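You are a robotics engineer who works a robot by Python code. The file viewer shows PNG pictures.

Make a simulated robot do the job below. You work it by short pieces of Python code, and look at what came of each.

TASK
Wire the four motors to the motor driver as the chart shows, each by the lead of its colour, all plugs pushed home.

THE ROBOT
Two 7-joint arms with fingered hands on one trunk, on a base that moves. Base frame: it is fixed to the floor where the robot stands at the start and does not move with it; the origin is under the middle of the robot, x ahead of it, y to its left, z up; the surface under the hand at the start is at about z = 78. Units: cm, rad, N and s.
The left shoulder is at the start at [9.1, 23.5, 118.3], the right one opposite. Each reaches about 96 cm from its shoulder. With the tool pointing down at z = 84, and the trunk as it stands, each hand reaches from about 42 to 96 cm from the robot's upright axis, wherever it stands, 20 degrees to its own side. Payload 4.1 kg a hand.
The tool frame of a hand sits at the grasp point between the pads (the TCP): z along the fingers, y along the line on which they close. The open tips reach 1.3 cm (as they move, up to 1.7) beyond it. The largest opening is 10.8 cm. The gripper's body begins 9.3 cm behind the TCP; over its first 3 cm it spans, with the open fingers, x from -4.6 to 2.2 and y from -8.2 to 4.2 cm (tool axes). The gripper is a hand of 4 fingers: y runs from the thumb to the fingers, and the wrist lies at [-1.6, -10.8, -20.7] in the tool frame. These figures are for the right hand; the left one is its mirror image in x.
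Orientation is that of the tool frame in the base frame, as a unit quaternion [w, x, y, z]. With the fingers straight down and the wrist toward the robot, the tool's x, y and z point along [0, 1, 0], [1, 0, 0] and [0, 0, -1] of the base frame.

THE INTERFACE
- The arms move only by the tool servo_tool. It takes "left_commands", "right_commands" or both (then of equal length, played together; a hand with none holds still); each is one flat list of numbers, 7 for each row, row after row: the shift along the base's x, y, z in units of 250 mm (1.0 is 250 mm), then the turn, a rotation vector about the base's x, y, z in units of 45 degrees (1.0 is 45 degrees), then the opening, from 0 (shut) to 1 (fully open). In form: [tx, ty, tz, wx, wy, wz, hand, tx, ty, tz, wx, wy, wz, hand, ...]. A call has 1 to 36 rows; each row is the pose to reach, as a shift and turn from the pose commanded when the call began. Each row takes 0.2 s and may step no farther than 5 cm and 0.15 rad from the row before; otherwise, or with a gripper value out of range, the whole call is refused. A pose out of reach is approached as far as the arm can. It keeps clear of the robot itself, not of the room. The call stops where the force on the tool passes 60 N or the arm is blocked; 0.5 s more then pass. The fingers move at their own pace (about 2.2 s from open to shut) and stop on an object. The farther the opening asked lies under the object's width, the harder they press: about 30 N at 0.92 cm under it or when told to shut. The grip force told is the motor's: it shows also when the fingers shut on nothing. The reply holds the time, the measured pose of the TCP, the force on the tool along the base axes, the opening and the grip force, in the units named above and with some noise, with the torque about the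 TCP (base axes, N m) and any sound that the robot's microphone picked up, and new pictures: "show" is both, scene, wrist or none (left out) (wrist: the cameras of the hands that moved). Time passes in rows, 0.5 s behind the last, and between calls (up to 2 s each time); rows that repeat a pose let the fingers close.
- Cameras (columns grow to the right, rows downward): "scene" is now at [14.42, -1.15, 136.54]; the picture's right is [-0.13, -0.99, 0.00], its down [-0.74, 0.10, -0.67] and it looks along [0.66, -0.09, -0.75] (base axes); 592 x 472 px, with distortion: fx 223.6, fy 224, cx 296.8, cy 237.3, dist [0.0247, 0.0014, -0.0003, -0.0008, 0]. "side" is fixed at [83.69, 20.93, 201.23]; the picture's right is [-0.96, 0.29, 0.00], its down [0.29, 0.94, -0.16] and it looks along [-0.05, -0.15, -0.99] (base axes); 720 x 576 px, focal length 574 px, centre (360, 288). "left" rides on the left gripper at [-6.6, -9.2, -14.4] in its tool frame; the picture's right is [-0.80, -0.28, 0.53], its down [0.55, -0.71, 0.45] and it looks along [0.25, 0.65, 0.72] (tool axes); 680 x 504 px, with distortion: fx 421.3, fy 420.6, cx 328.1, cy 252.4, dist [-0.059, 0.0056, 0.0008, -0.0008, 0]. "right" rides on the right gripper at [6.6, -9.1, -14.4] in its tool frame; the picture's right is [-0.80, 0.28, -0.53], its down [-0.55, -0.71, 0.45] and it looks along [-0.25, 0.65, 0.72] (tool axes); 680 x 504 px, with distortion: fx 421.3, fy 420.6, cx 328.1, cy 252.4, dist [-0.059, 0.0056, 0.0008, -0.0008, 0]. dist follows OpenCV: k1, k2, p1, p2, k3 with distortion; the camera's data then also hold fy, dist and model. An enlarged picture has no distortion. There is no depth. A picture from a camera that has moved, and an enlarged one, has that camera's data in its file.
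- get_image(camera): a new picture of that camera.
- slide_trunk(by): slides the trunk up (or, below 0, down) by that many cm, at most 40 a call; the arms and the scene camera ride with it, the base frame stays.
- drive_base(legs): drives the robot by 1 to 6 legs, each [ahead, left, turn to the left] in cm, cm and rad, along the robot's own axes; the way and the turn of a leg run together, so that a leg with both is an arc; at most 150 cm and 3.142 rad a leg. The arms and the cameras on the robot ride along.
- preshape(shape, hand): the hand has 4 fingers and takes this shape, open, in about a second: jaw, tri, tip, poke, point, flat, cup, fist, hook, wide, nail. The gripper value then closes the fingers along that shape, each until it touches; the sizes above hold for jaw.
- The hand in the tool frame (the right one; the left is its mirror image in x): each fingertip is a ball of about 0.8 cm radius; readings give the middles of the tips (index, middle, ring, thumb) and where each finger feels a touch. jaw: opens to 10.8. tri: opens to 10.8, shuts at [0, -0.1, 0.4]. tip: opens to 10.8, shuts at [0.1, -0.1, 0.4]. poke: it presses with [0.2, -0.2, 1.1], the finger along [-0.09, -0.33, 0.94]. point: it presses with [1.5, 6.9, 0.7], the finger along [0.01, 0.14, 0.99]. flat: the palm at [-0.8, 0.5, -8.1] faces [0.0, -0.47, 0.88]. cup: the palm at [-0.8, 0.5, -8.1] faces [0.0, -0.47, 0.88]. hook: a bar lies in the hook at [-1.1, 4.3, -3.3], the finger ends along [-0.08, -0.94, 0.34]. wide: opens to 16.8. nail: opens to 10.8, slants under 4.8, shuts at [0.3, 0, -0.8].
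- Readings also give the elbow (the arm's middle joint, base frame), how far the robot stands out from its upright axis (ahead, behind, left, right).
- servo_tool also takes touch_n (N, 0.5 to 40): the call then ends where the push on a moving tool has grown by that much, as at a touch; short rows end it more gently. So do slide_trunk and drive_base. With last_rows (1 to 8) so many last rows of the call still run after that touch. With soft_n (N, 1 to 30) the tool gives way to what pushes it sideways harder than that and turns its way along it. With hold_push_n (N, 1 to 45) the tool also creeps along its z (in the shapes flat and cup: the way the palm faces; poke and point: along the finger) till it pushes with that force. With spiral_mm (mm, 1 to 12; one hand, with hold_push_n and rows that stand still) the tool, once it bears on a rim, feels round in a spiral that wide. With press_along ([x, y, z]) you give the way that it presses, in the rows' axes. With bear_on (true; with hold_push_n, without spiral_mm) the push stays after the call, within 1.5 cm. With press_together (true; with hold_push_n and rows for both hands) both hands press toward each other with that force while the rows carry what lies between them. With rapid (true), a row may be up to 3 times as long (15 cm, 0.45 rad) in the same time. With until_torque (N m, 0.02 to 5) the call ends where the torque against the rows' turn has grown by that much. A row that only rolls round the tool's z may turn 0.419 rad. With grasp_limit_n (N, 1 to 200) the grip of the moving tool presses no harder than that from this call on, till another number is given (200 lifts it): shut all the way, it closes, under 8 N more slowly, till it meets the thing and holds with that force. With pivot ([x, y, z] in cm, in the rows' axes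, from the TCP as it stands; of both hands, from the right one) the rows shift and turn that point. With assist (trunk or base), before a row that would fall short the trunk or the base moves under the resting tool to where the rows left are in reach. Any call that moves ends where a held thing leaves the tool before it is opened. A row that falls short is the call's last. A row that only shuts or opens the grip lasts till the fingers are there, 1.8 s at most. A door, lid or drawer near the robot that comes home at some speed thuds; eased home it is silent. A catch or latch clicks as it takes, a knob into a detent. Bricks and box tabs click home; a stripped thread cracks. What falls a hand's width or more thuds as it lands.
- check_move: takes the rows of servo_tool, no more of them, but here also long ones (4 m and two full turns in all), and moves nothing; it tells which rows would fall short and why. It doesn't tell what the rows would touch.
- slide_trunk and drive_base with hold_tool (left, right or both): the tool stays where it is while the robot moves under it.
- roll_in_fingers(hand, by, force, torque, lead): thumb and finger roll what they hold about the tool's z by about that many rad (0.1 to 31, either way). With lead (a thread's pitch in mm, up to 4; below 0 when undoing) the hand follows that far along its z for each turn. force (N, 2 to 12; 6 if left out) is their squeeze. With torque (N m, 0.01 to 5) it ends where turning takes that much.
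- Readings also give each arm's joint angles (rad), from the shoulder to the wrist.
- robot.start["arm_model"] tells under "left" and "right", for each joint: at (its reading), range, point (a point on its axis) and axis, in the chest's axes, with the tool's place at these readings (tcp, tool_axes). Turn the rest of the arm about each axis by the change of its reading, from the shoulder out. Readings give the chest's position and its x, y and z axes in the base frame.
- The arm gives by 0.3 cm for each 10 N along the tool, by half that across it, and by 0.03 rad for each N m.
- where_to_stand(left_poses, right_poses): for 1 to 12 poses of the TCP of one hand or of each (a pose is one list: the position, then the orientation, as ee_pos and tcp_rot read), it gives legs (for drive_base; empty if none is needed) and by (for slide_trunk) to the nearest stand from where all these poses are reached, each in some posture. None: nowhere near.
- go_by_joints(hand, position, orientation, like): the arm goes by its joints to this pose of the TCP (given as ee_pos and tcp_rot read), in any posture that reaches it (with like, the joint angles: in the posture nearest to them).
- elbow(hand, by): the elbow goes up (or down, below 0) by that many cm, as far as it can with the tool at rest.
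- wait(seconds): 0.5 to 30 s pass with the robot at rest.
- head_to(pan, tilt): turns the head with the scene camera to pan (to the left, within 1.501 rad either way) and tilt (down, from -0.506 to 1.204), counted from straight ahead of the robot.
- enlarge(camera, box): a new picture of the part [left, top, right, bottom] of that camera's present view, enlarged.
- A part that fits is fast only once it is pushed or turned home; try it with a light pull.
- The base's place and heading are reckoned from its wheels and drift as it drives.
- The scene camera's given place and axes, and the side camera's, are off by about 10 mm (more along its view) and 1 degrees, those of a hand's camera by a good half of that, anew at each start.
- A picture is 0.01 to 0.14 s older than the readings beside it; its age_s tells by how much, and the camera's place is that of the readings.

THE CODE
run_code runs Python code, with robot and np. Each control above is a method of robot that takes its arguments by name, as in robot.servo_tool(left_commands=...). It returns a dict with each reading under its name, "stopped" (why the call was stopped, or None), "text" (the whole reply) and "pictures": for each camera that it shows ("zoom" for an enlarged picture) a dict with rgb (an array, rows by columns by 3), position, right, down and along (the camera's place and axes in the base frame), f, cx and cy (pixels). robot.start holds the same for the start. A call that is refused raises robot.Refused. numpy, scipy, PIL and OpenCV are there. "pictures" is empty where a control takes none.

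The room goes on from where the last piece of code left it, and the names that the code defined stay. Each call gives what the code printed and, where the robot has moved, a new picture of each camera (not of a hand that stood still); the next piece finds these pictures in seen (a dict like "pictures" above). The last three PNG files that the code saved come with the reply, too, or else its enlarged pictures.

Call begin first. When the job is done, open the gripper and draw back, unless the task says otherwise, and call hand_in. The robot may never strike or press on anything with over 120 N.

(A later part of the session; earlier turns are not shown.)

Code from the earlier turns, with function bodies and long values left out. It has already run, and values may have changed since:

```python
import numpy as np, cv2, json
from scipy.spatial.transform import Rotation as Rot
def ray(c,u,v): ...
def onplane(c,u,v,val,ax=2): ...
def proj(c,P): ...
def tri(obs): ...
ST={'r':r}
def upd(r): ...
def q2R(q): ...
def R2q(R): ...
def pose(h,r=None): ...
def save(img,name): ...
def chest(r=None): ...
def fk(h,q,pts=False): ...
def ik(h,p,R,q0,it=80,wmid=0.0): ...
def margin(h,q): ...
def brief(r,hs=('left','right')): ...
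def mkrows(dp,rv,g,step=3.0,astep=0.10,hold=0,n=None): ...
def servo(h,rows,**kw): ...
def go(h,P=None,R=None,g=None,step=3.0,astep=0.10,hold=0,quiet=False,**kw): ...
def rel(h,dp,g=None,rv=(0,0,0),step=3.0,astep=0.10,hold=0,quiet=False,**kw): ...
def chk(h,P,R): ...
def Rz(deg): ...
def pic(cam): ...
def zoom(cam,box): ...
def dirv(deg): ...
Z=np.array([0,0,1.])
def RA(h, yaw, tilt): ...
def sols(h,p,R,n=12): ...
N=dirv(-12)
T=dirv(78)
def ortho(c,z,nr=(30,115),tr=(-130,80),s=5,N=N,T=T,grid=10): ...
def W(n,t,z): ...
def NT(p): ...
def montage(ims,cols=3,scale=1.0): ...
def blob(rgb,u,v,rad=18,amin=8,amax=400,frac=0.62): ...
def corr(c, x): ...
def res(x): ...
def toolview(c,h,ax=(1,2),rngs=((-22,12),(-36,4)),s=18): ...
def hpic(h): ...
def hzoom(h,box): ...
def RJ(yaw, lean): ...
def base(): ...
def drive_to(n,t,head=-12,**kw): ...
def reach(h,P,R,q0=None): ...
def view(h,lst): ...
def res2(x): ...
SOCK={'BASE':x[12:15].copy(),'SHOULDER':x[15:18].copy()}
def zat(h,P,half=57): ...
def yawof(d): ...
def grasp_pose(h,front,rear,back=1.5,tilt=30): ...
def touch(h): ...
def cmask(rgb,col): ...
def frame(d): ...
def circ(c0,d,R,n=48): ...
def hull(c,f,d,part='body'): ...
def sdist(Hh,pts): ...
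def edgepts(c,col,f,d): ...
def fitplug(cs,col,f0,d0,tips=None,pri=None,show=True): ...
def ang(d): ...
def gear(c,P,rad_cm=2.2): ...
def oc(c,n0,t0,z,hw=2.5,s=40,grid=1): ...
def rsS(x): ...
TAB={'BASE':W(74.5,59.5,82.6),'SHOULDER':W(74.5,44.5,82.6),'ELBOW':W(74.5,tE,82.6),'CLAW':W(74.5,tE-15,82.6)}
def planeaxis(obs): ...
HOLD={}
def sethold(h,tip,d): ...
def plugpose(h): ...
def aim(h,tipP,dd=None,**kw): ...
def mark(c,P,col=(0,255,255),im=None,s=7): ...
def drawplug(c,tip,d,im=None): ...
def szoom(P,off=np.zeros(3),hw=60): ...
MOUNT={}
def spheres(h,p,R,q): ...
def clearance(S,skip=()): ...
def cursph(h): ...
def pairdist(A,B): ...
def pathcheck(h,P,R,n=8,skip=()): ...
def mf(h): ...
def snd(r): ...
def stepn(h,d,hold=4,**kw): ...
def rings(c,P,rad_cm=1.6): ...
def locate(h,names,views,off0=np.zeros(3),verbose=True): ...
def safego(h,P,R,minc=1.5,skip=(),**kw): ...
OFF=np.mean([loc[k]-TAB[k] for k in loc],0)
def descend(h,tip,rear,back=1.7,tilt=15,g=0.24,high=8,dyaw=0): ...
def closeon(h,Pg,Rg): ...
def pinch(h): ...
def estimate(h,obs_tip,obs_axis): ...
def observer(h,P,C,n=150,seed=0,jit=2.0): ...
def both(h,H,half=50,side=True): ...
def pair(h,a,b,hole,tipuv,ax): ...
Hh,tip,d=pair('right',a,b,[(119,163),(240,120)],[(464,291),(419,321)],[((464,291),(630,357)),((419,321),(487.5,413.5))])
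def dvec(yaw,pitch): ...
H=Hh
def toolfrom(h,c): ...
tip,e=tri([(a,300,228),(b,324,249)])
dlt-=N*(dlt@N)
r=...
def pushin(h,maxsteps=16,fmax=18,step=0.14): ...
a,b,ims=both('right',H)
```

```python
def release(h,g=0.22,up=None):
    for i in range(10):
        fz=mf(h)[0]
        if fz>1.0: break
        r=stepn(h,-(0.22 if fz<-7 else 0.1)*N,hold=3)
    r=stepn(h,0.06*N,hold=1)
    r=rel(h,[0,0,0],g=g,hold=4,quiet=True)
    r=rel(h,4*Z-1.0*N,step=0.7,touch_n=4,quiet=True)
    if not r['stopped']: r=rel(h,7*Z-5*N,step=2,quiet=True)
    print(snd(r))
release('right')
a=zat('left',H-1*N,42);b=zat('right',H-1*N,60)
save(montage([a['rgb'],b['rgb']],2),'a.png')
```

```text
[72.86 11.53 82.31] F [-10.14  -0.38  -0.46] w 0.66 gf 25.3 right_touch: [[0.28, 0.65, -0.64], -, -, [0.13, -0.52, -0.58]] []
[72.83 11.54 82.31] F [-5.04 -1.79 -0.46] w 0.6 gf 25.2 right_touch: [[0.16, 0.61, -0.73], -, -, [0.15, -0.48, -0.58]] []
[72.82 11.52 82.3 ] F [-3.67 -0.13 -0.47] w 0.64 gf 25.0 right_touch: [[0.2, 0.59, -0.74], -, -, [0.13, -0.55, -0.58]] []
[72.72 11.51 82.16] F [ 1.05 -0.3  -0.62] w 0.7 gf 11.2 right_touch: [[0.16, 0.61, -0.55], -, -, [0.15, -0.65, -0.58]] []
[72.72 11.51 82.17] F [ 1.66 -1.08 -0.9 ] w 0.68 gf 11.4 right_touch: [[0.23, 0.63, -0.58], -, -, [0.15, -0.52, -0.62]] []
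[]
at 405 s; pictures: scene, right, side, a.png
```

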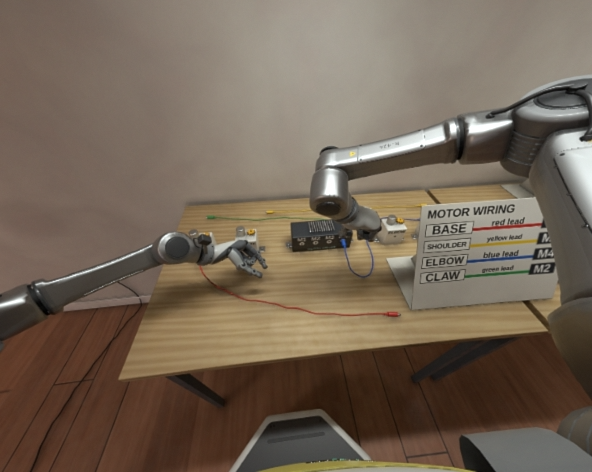

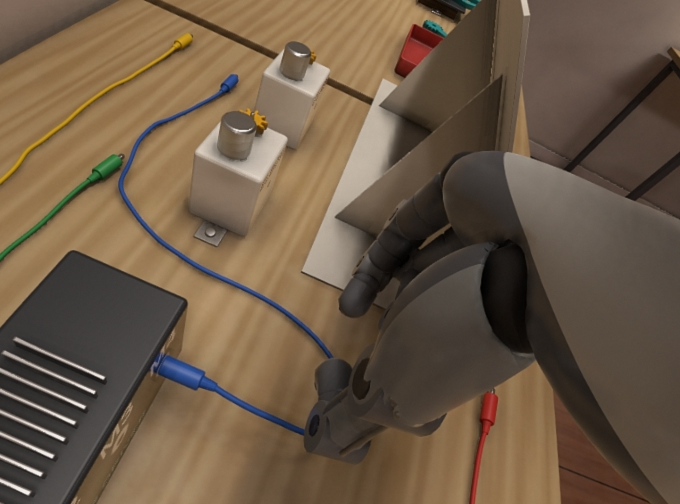

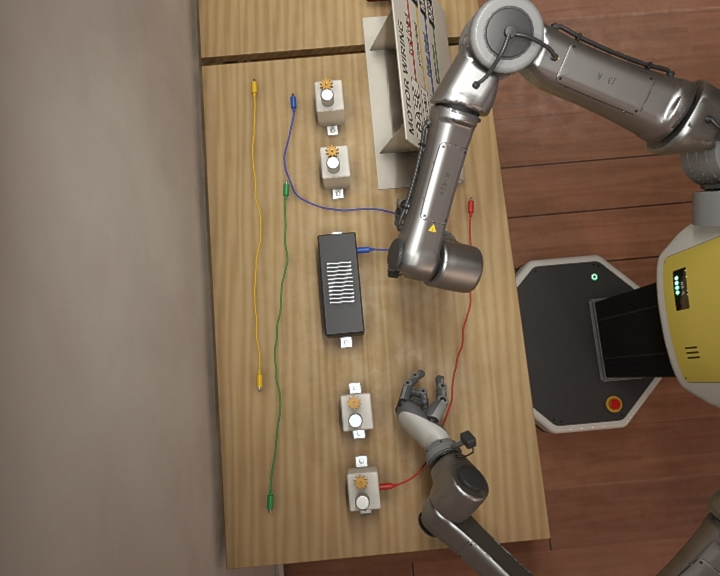

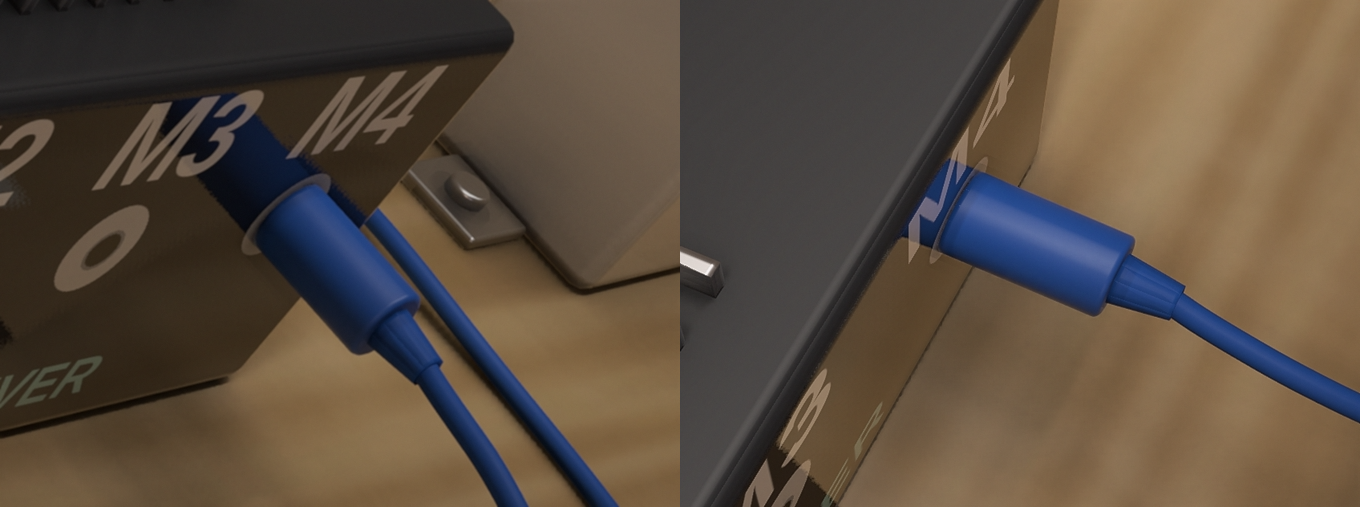

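```python
r=safego('right',W(62,10,118),RA('right',50,10),quiet=True)
r=safego('left',W(60,50,100),None,quiet=True)
r=safego('left',W(52,55,116),RA('left',-102,15),quiet=True)
r=safego('right',W(50,0,120),RA('right',70,0),quiet=True)
r=upd(robot.preshape(shape='nail',hand='left'))
r=rel('left',[0,0,0],g=0.24,hold=2,quiet=True)
r=drive_to(7,3)
DV=[]
for (n,t,z,yaw,tilt) in [(62,26,94,-102,15),(62,22,87,-70,15),(63,20,87,-35,20),(63,16,86,-12,15)]:
    print(pathcheck('left',W(n,t,z),RA('left',yaw,tilt)))
```

```text
base [6.65 2.03 0.  ] -11.974817918234205 None
{'table': 15.03, 'row': 9.74, 'wall': 41.5, 'chart': 26.15, 'arm': 33.55, 'margin': 0.19, '-err': -0.0}
{'table': 8.03, 'row': 7.56, 'wall': 42.52, 'chart': 16.15, 'arm': 33.53, 'margin': 0.14, '-err': -0.0}
{'table': 8.02, 'row': 8.91, 'wall': 43.88, 'chart': 11.44, 'arm': 33.51, 'margin': 0.07, '-err': -0.0}
{'table': 7.03, 'row': 9.73, 'wall': 40.55, 'chart': 5.38, 'arm': 30.58, 'margin': 0.0, '-err': -0.0}
at 420 s; pictures: scene, right, left, side
```

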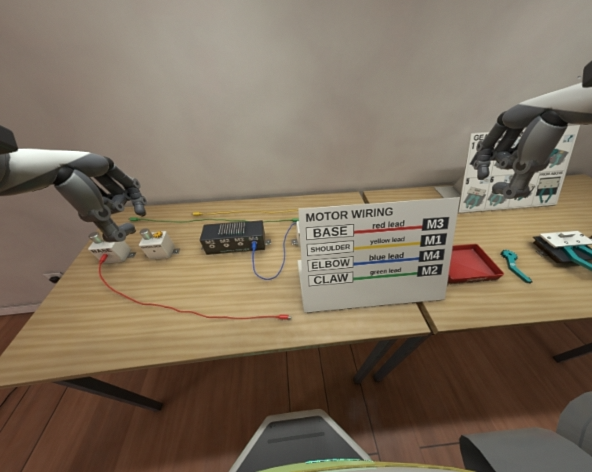

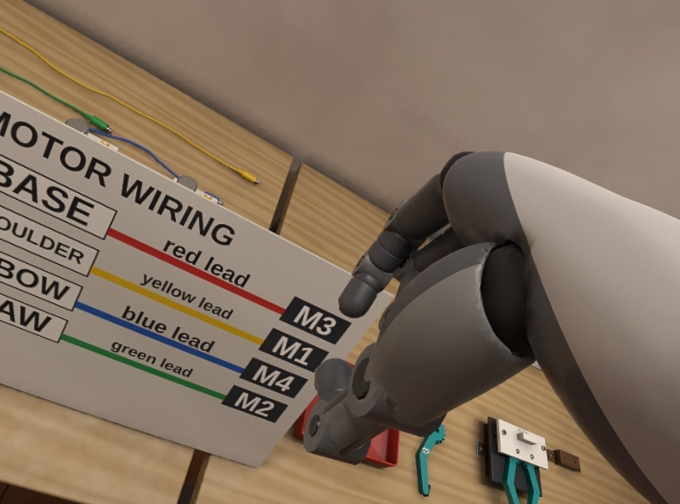

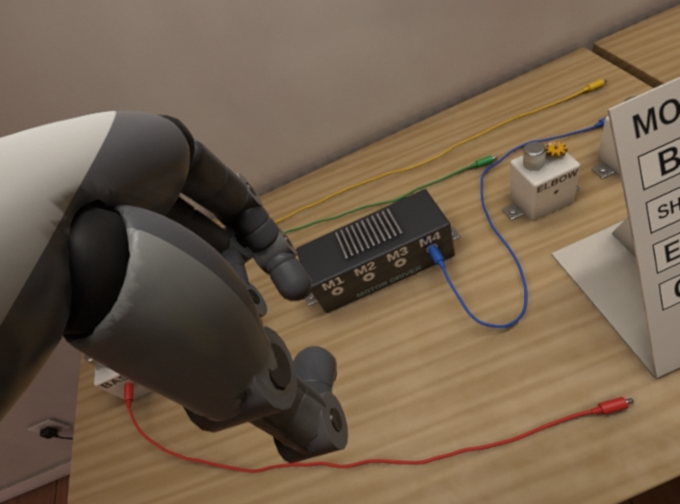

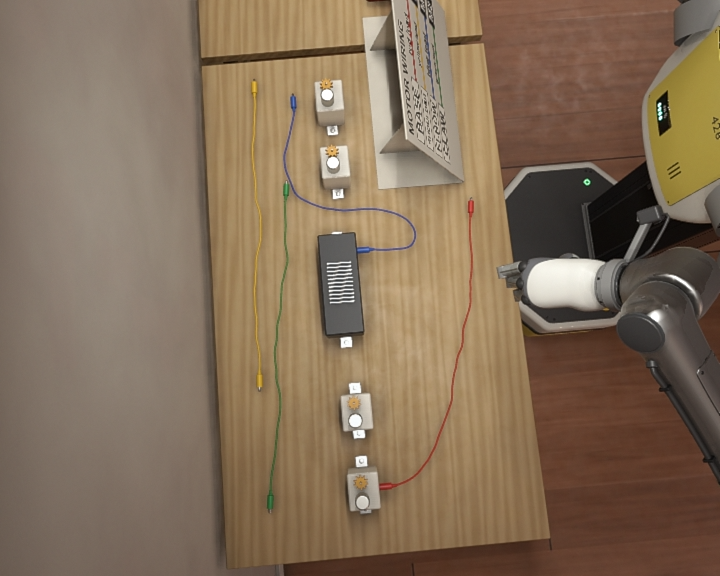

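```python
def keep_elbow(h,zmin=120):
    z=ST['r'][h+'_elbow'][2]
    if z<zmin-1.5: upd(robot.elbow(hand=h,by=float(zmin-z)))
    print('elbow',NT(np.array(ST['r'][h+'_elbow'])),np.array(ST['r'][h+'_joint angles']))
for (n,t,z,yaw,tilt) in [(62,26,94,-102,15),(62,22,87,-70,15),(63,20,87,-35,20),(63,18,86,-12,15)]:
    r=safego('left',W(n,t,z),RA('left',yaw,tilt),hold=1,quiet=True);keep_elbow('left');upd(robot.wait(seconds=0.5));DV.append(hpic('left'))
loc,obs=locate('left',['M1','M2','M3'],DV,OFF)
save(montage([mark(c,list(loc.values()),s=4) for c in DV],2),'a.png')
```

```text
elbow [ 32.71  60.07 119.12] [ 0.95  1.4  -0.97  2.09 -2.04  0.93 -2.  ]
elbow [ 43.41  52.09 120.38] [ 1.3   1.12 -1.48  2.17 -2.42  1.35 -0.98]
elbow [ 49.93  43.8  119.41] [ 1.4   0.85 -1.56  2.02 -2.28  1.73 -0.34]
elbow [ 52.78  36.78 120.65] [ 1.5   0.68 -1.67  1.75 -1.93  1.77 -0.09]
M1 [74.83 25.68 82.53] off [ 0.33 -0.08 -0.07] [0.01 0.05 0.03 0.05]
M2 [74.84 20.83 82.54] off [ 0.34 -0.12 -0.06] [0.02 0.05 0.03 0.04]
M3 [74.85 16.   82.55] off [ 0.35 -0.15 -0.05] [0.02 0.07 0.03 0.03]
at 433 s; pictures: scene, left, side, a.png
```

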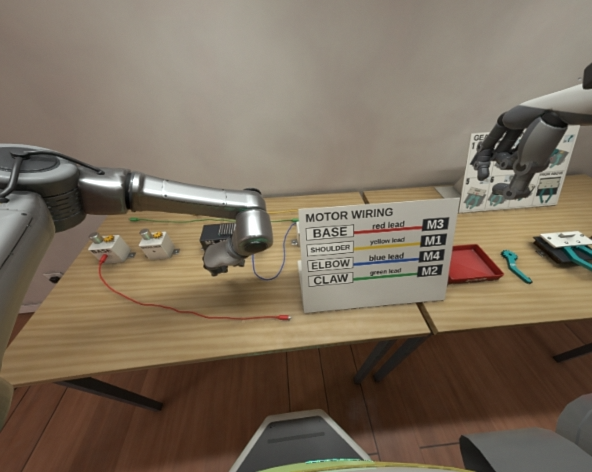

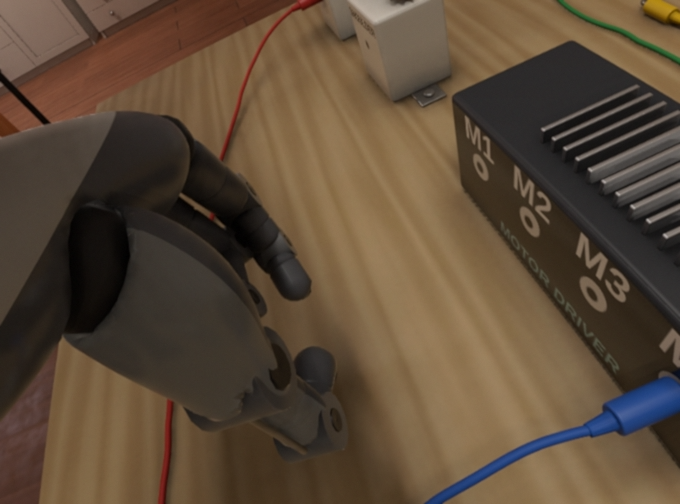

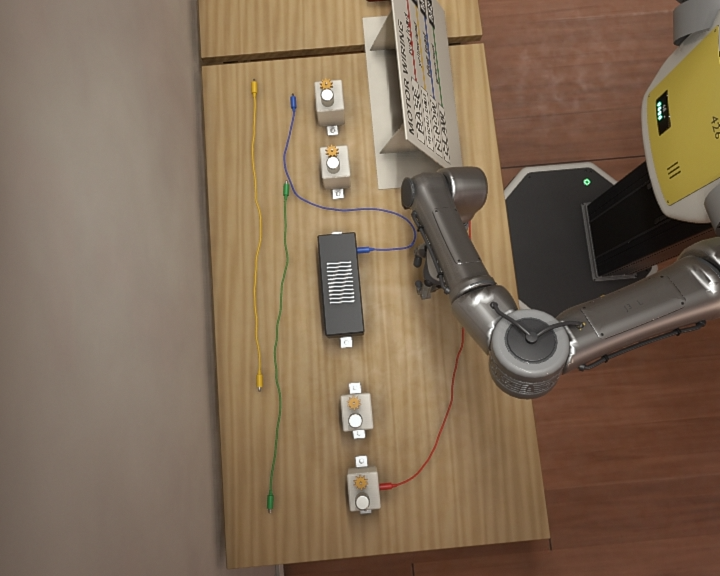

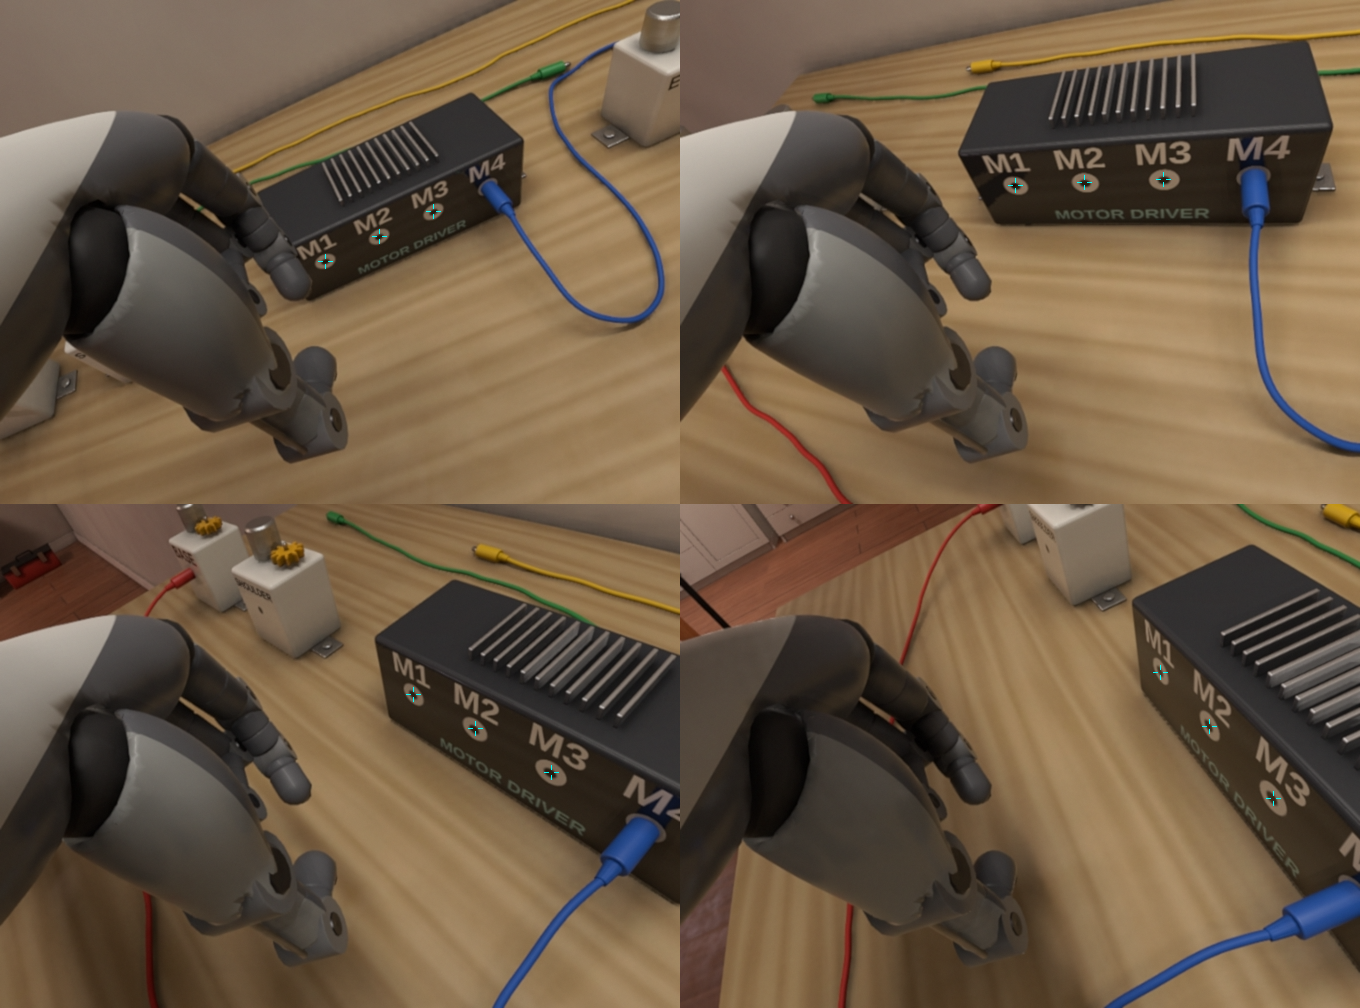

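```python
SOCK.update(loc);OFF=np.mean([loc[k]-TAB[k] for k in loc],0)
r=safego('left',W(56,16,92),RA('left',-70,15),quiet=True)
r=safego('left',W(49,7,85),RA('left',-108,15),hold=2)
a=zat('left',W(49,2.5,78.7),70);save(a['rgb'],'a.png')
print(pathcheck('left',W(49,2.8,80),RA('left',-108,15)))
```

```text
t 437.4 stopped=None
 left pos [49.28 -3.37 85.  ] F [ 0.3 -0.1  0.4] mean [-0.64 -0.68 -0.63] w 2.56 gf 0.0 q [ 1.59  0.75 -1.85  2.41 -2.64  1.23 -0.82]
  err 0.11 cm 0.009 rad
{'table': 1.03, 'row': 19.44, 'wall': 49.33, 'chart': 4.32, 'arm': 31.79, 'margin': 0.14, '-err': -0.0}
at 437 s; pictures: scene, left, side, a.png
```

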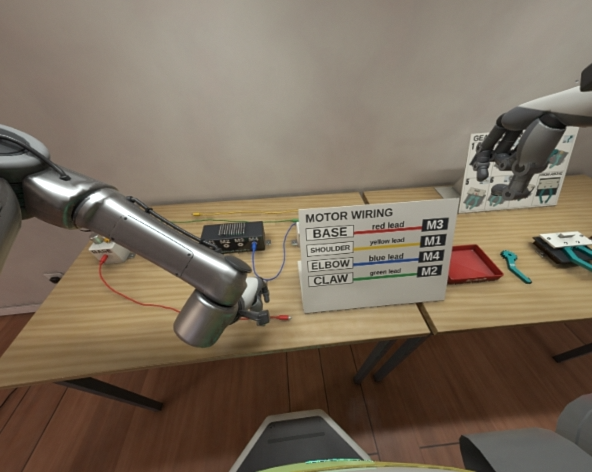

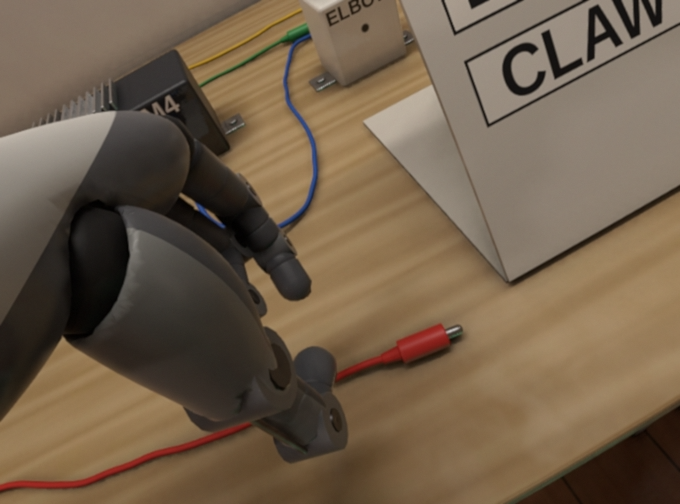

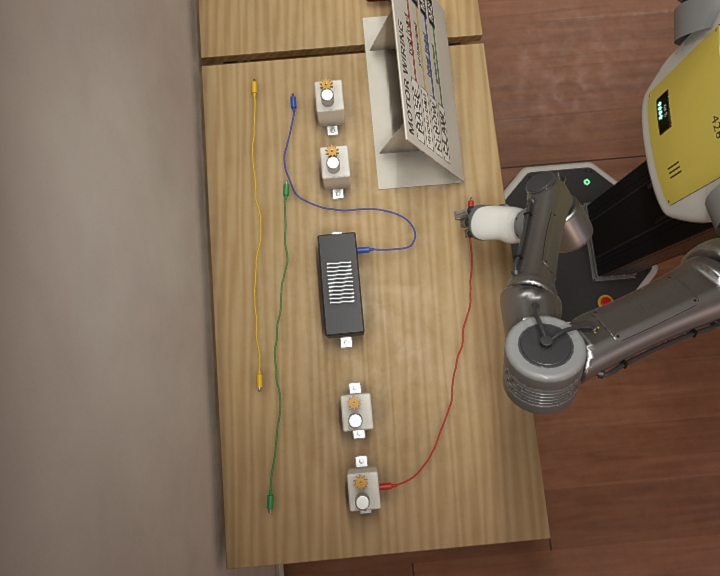

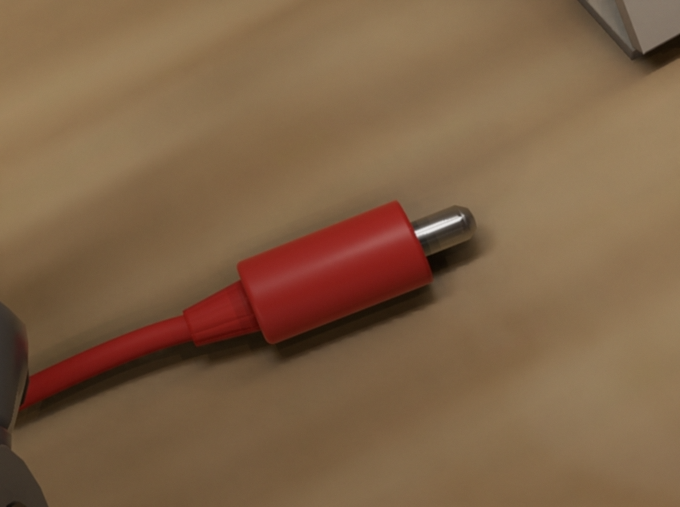

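```python
tip=onplane(a,475,219,78.7);rear=onplane(a,256,303,78.7);print(NT(tip),NT(rear),yawof(tip-rear))
G_=descend('left',tip,rear,high=5);brief(ST['r'],('left',))
d=(tip-rear)/np.linalg.norm(tip-rear)
a=zat('left',tip-1.5*d,70);save(drawplug(a,tip,d),'a.png')
```

```text
[48.34  0.5  78.7 ] [48.84  3.96 78.7 ] -110.24555884372506
t 441.2 stopped=None
 left pos [48.27 -7.17 80.4 ] F [-0.2  0.1  0. ] mean [-0.17  0.1  -0.2 ] w 2.56 gf 0.0 q [ 1.52  0.6  -1.87  2.3  -2.71  1.23 -0.82]
at 441 s; pictures: scene, left, side, a.png
```

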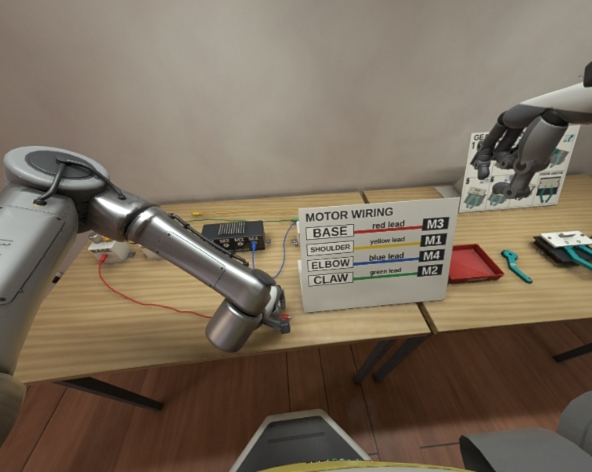

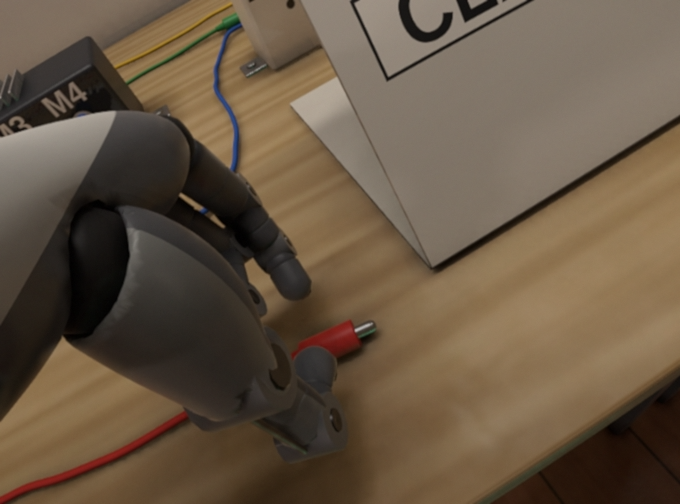

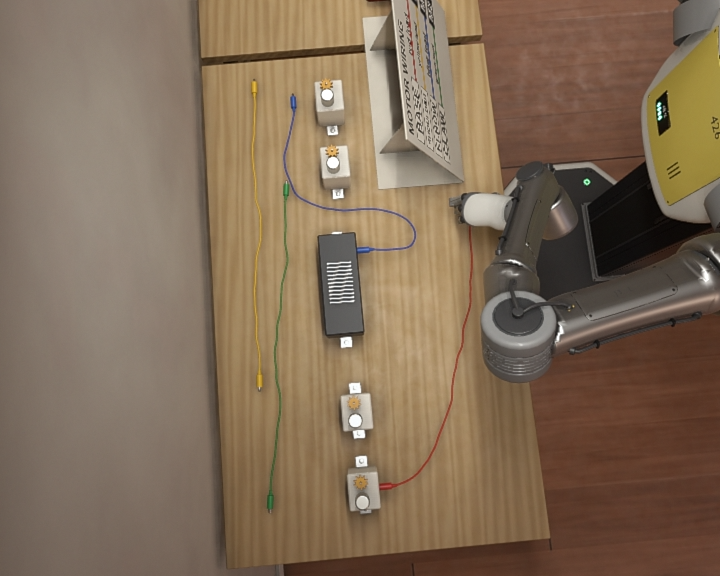

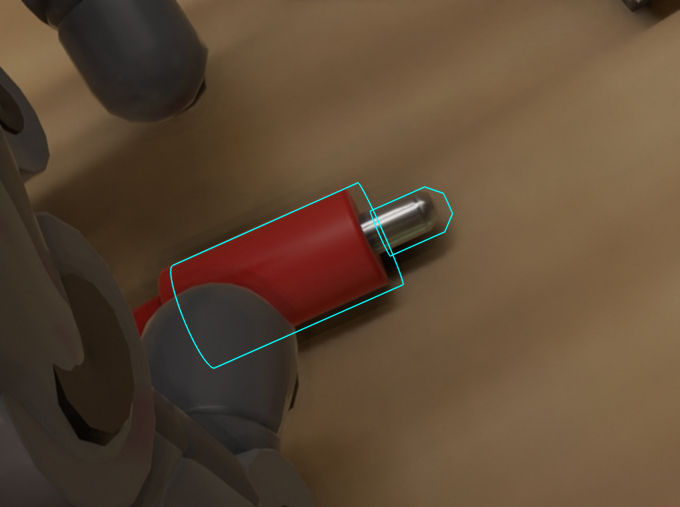

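```python
Pg,Rg=G_;Pg=Pg-0.12*d
ok=closeon('left',Pg,Rg)
if ok: r=rel('left',[0,0,0],g=0.0,hold=6,grasp_limit_n=25)
b=zat('left',pose('left')[0]+0.8*d,55)
save(b['rgb'],'a.png')
```

```text
t 444.3 stopped=stopped in row 8 (left hand): the force on the tool changed by as much as was asked; the commanded pose now lies on the row's line, as far along as the tool got
 left pos [48.35 -7.02 78.1 ] F [0.3 0.1 0.6] w 2.57 gf 0.0 q [ 1.48  0.58 -1.89  2.26 -2.75  1.23 -0.83]
  > left_touch: [[0.44, 1.67, 0.0], -, -, -]
  > stopped in row 8 (left hand): the force on the tool changed by as much as was asked; the commanded pose now lies on the row's line, as far along as the tool got
  err 0.49 cm 0.009 rad
[ 0.03  0.04 -0.01] ['left_fingertips: [[-0.23, 2.11, -0.62], [0.96, -0.43, -5.11], [2.66, -0.75, -6.03], [-0.07, -2.1, -0.89]]', 'left_touch: [[0.44, 1.67, 0.0], -, -, -]']
t 447.6 stopped=None
 left pos [48.28 -7.12 78.02] F [1.1 0.6 2.5] mean [ 0.39 -0.12  2.56] w 0.96 gf 4.2 q [ 1.47  0.58 -1.89  2.26 -2.76  1.23 -0.83]
  > left_touch: [[-0.2, 0.65, -0.59], -, -, [-0.13, -0.6, -0.74]]
t 448.7 stopped=None
 left pos [48.29 -7.02 80.23] F [ 0.6  0.4 -0.4] mean [0.23 0.26 0.11] w 1.02 gf 3.0 q [ 1.51  0.61 -1.86  2.29 -2.7   1.24 -0.84]
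  > left_touch: [[-0.18, 0.71, -0.69], -, -, [-0.04, -0.58, -0.81]]
t 450.6 stopped=None
 left pos [48.28 -7.02 80.2 ] F [ 1.1 -0.3 -0.9] mean [-0.1  -0.15 -0.07] w 0.82 gf 11.2 q [ 1.51  0.61 -1.86  2.29 -2.7   1.24 -0.84]
  > left_touch: [[-0.31, 0.69, -0.7], -, -, [-0.16, -0.45, -0.79]]
at 451 s; pictures: scene, left, side, a.png
```

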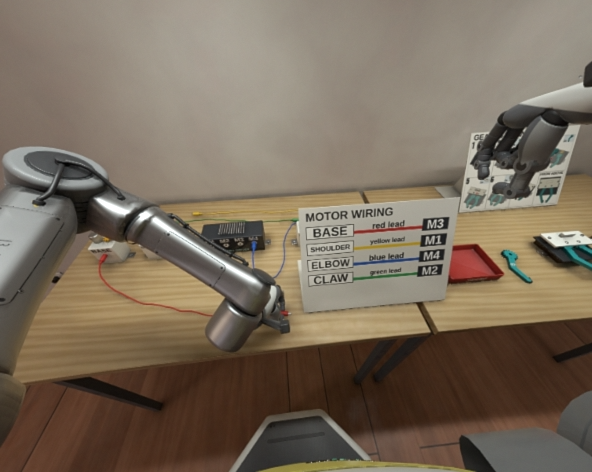

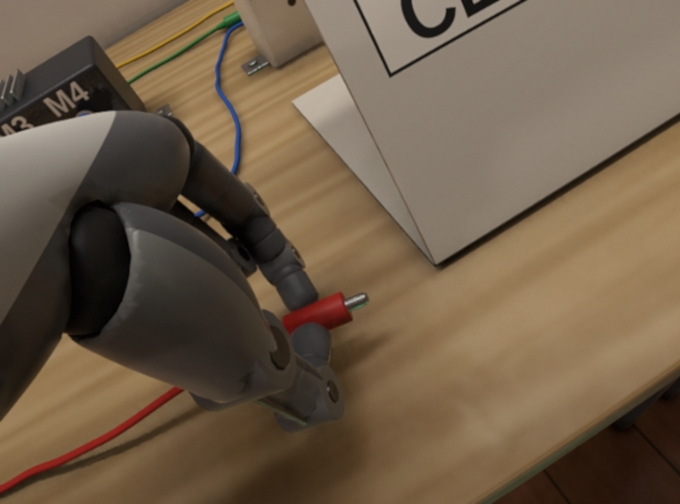

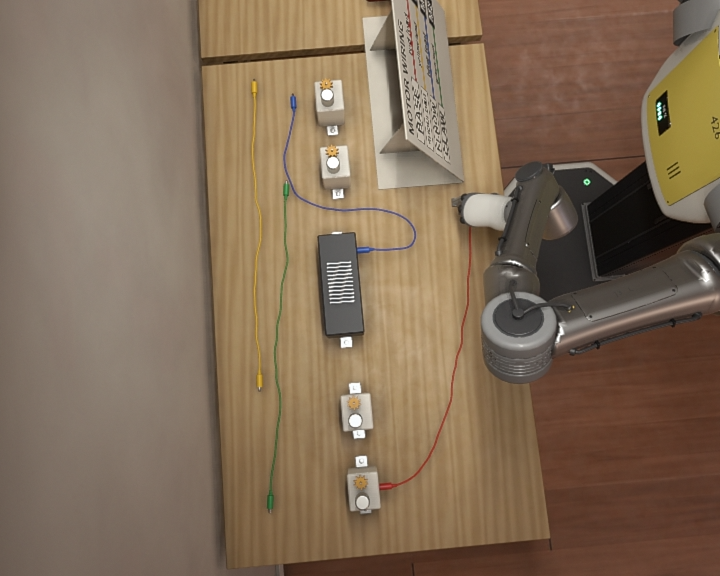

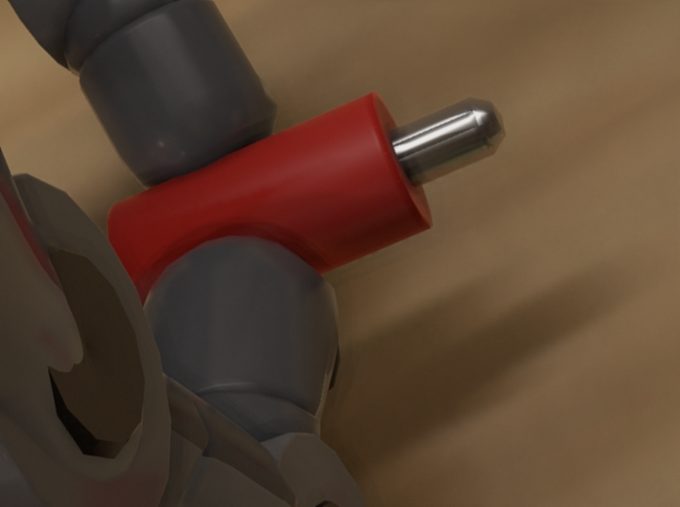

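```python
def RB(h,yaw,tilt,roll): return Rot.from_rotvec(dirv(yaw)*np.radians(roll if h=='right' else -roll)).as_matrix()@RA(h,yaw,tilt)
def inhand(h,c,uv,tilt=15):
    p,R=toolfrom(h,c);o,rr=ray(c,*uv);o=R.T@(o-p);rr=R.T@rr;pc=pinch(h);sg=1 if h=='right' else -1
    dn=np.array([sg*np.cos(np.radians(tilt)),0,np.sin(np.radians(tilt))]);nn=np.cross(dn,[0,1,0])
    tip=o+rr*((pc-o)@nn)/(rr@nn);d=(tip-pc)/np.linalg.norm(tip-pc)
    print('tip in tool',tip,'pinch',pc,'dist %.2f'%np.linalg.norm(tip-pc),'d',d);return tip,d
HOLD['left']=inhand('left',b,(501,122))
r=go('left',W(52,7,85),RA('left',-100,15),step=1.0,astep=0.05,quiet=True)
r=safego('left',W(58,14,88),RA('left',-60,15),step=1.0,astep=0.05,quiet=True)
r=safego('left',W(63,16.5,86),RB('left',-12,15,12),step=1.0,astep=0.05,quiet=True);keep_elbow('left')
H=SOCK['M3']
r=aim('left',H-7*N+0.8*Z,None,step=0.7,hold=3,touch_n=4)
tp,dp=plugpose('left');a=zat('left',(tp+H)/2-0.8*N,100);b=szoom((tp+H)/2,OFF)
save(montage([a['rgb'],b['rgb'],mark(a,H,im=drawplug(a,tp,dp)),mark(b,H,im=drawplug(b,tp,dp))],2),'a.png');print(ang(dp))
```

```text
tip in tool [-2.79 -0.22 -0.06] pinch [-0.23  0.12 -0.74] dist 2.66 d [-0.96 -0.13  0.26]
elbow [ 51.    40.42 118.99] [ 1.43  0.77 -1.54  1.8  -1.95  1.66 -0.1 ]
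t 462.3 stopped=None
 left pos [67.08  1.98 82.53] F [ 0.5 -0.4 -0.4] mean [-0.03 -0.12 -0.04] w 0.88 gf 10.9 q [ 1.39  0.71 -1.57  1.7  -2.    1.61 -0.14]
  > left_touch: [[-0.28, 0.72, -0.65], -, -, [-0.32, -0.52, -0.81]]
  err 0.18 cm 0.000 rad
(yaw -19.3 pitch 1.6)
at 462 s; pictures: scene, left, side, a.png
```

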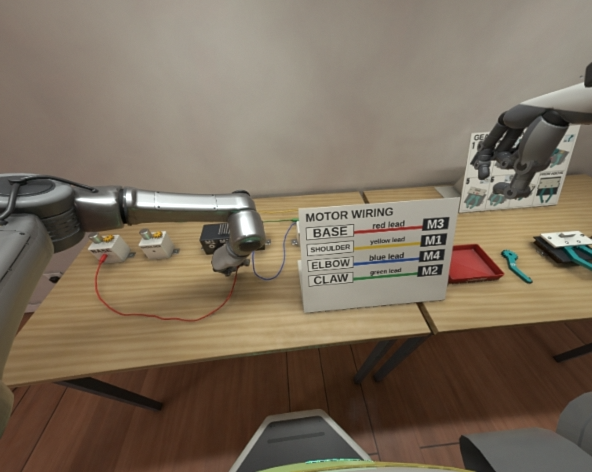

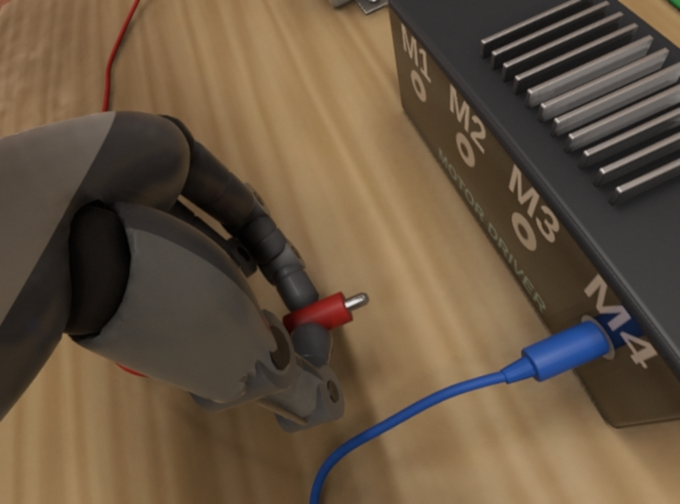

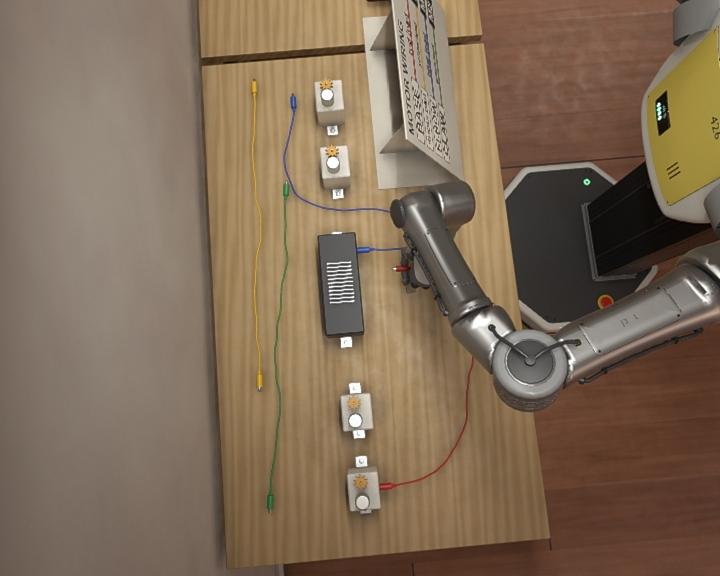

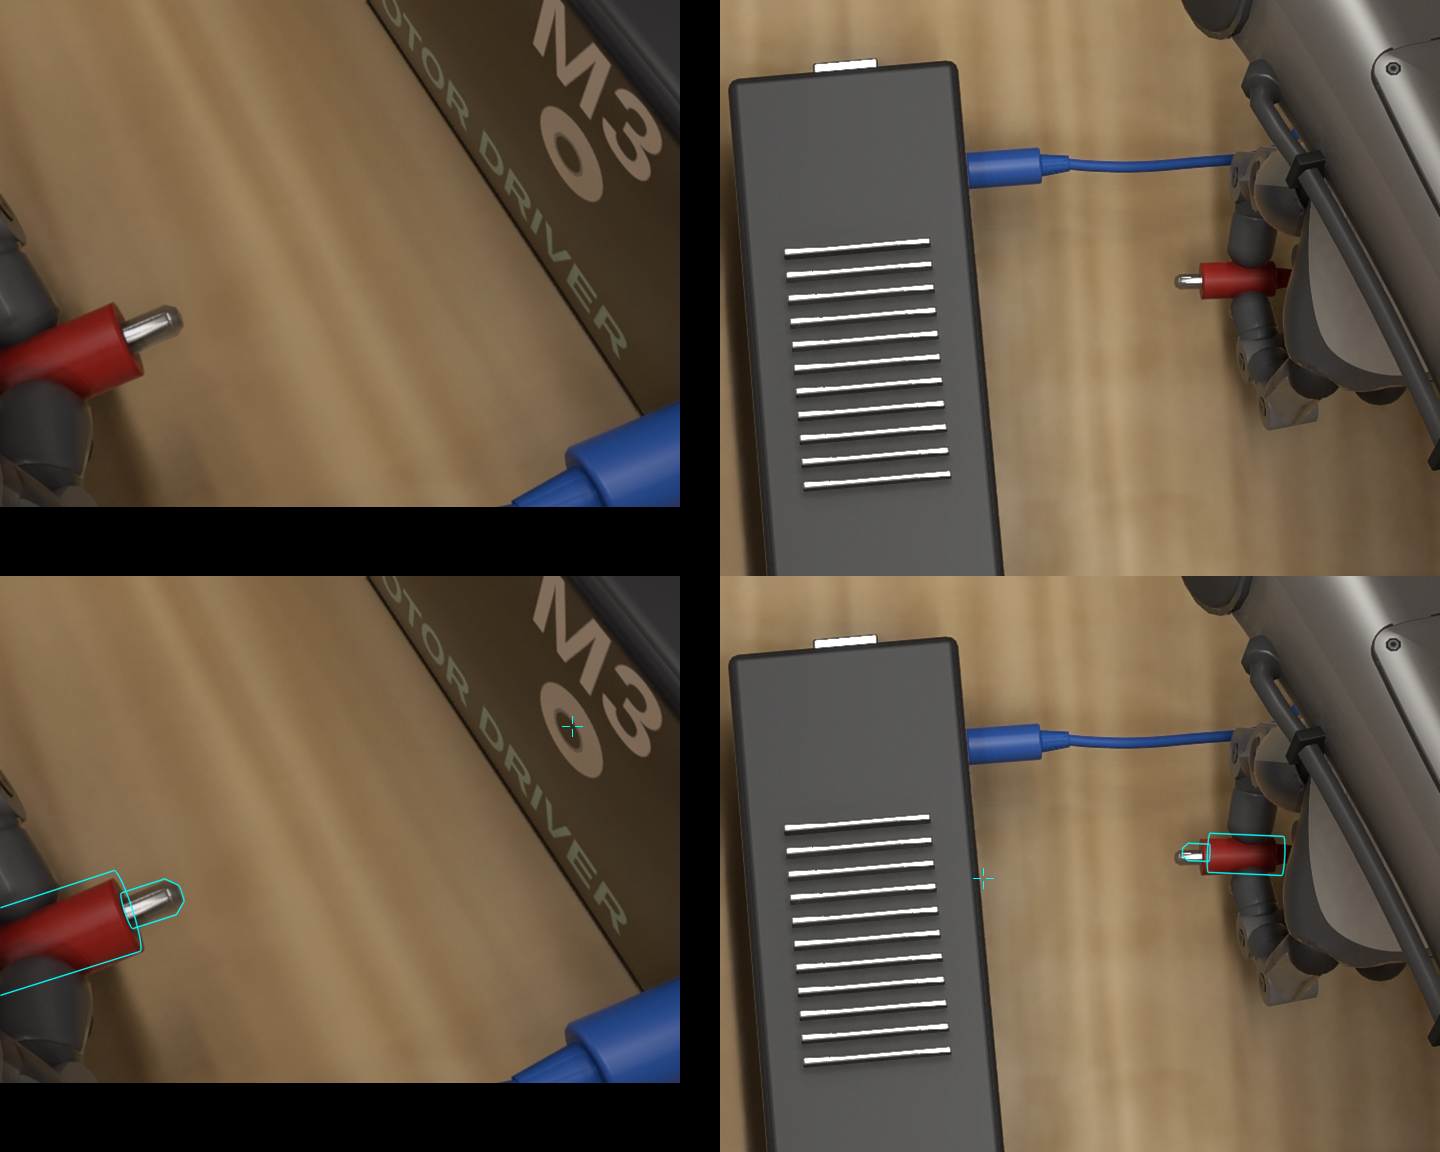

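```python
q=onplane(b,321,165,H[2]);print('blue rear',NT(q),'expected',NT(H-4.8*T-2.56*N))
corrS=(H-4.8*T-2.56*N)-q
b2=dict(b);b2['position']=b['position']+corrS
Hh,tip,d=pair('left',a,b2,[(571,154),proj(b2,H)],[(181,318),(455,281.5)],[((181,318),(60,360)),((455,281.5),(555,280))])
print(NT(Hh-H))
```

```text
blue rear [72.38 11.31 82.55] expected [72.29 11.2  82.55]
hole [74.85 15.98 82.42] [0.01 0.01] tip [67.96 15.88 83.11] [0.09 0.09] tip-hole [-6.89 -0.1   0.69] tool [-2.81 -0.12  0.17] (yaw -16.6 pitch -1.8)
pinch [-0.3   0.1  -0.73] dist 2.68 (yaw -17.6 pitch -3.5)
[-0.   -0.02 -0.12]
at 462 s; pictures: none, as the robot has not moved
```

```python
p,R=toolfrom('left',a);HOLD['left']=(np.array([-2.80,-0.15,0.09]),R.T@dvec(-17.2,-1.0));H=0.65*Hh+0.35*H;OFF2=OFF+corrS
r=aim('left',H-3.5*N,N,step=0.5,astep=0.03,hold=3,touch_n=4)
def look(h,H,off):
    upd(robot.wait(seconds=0.5));tp,dp=plugpose(h)
    a=zat(h,(tp+H)/2-0.8*N,max(50,(H-tp)@N*11+22));b=szoom((tp+H)/2,off)
    p,R=toolfrom(h,a);tp,dp=p+R@HOLD[h][0],R@HOLD[h][1]
    save(montage([a['rgb'],b['rgb'],mark(a,H,im=drawplug(a,tp,dp)),mark(b,H,im=drawplug(b,tp,dp))],2),'a.png');print('model tip-hole',NT(tp-H),ang(dp));return a,b
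a,b=look('left',H,OFF2)
```

```text
t 464.7 stopped=None
 left pos [70.65  1.16 81.61] F [-0.8  0.3 -0.2] mean [ 0.11 -0.11 -0.18] w 0.88 gf 11.3 q [ 1.38  0.67 -1.55  1.55 -2.    1.6  -0.14]
  > left_touch: [[-0.29, 0.73, -0.68], -, -, [-0.16, -0.56, -0.76]]
  err 0.27 cm 0.005 rad
model tip-hole [-3.36  0.12 -0.17] (yaw -12.0 pitch 0.4)
at 465 s; pictures: scene, left, side, a.png
```

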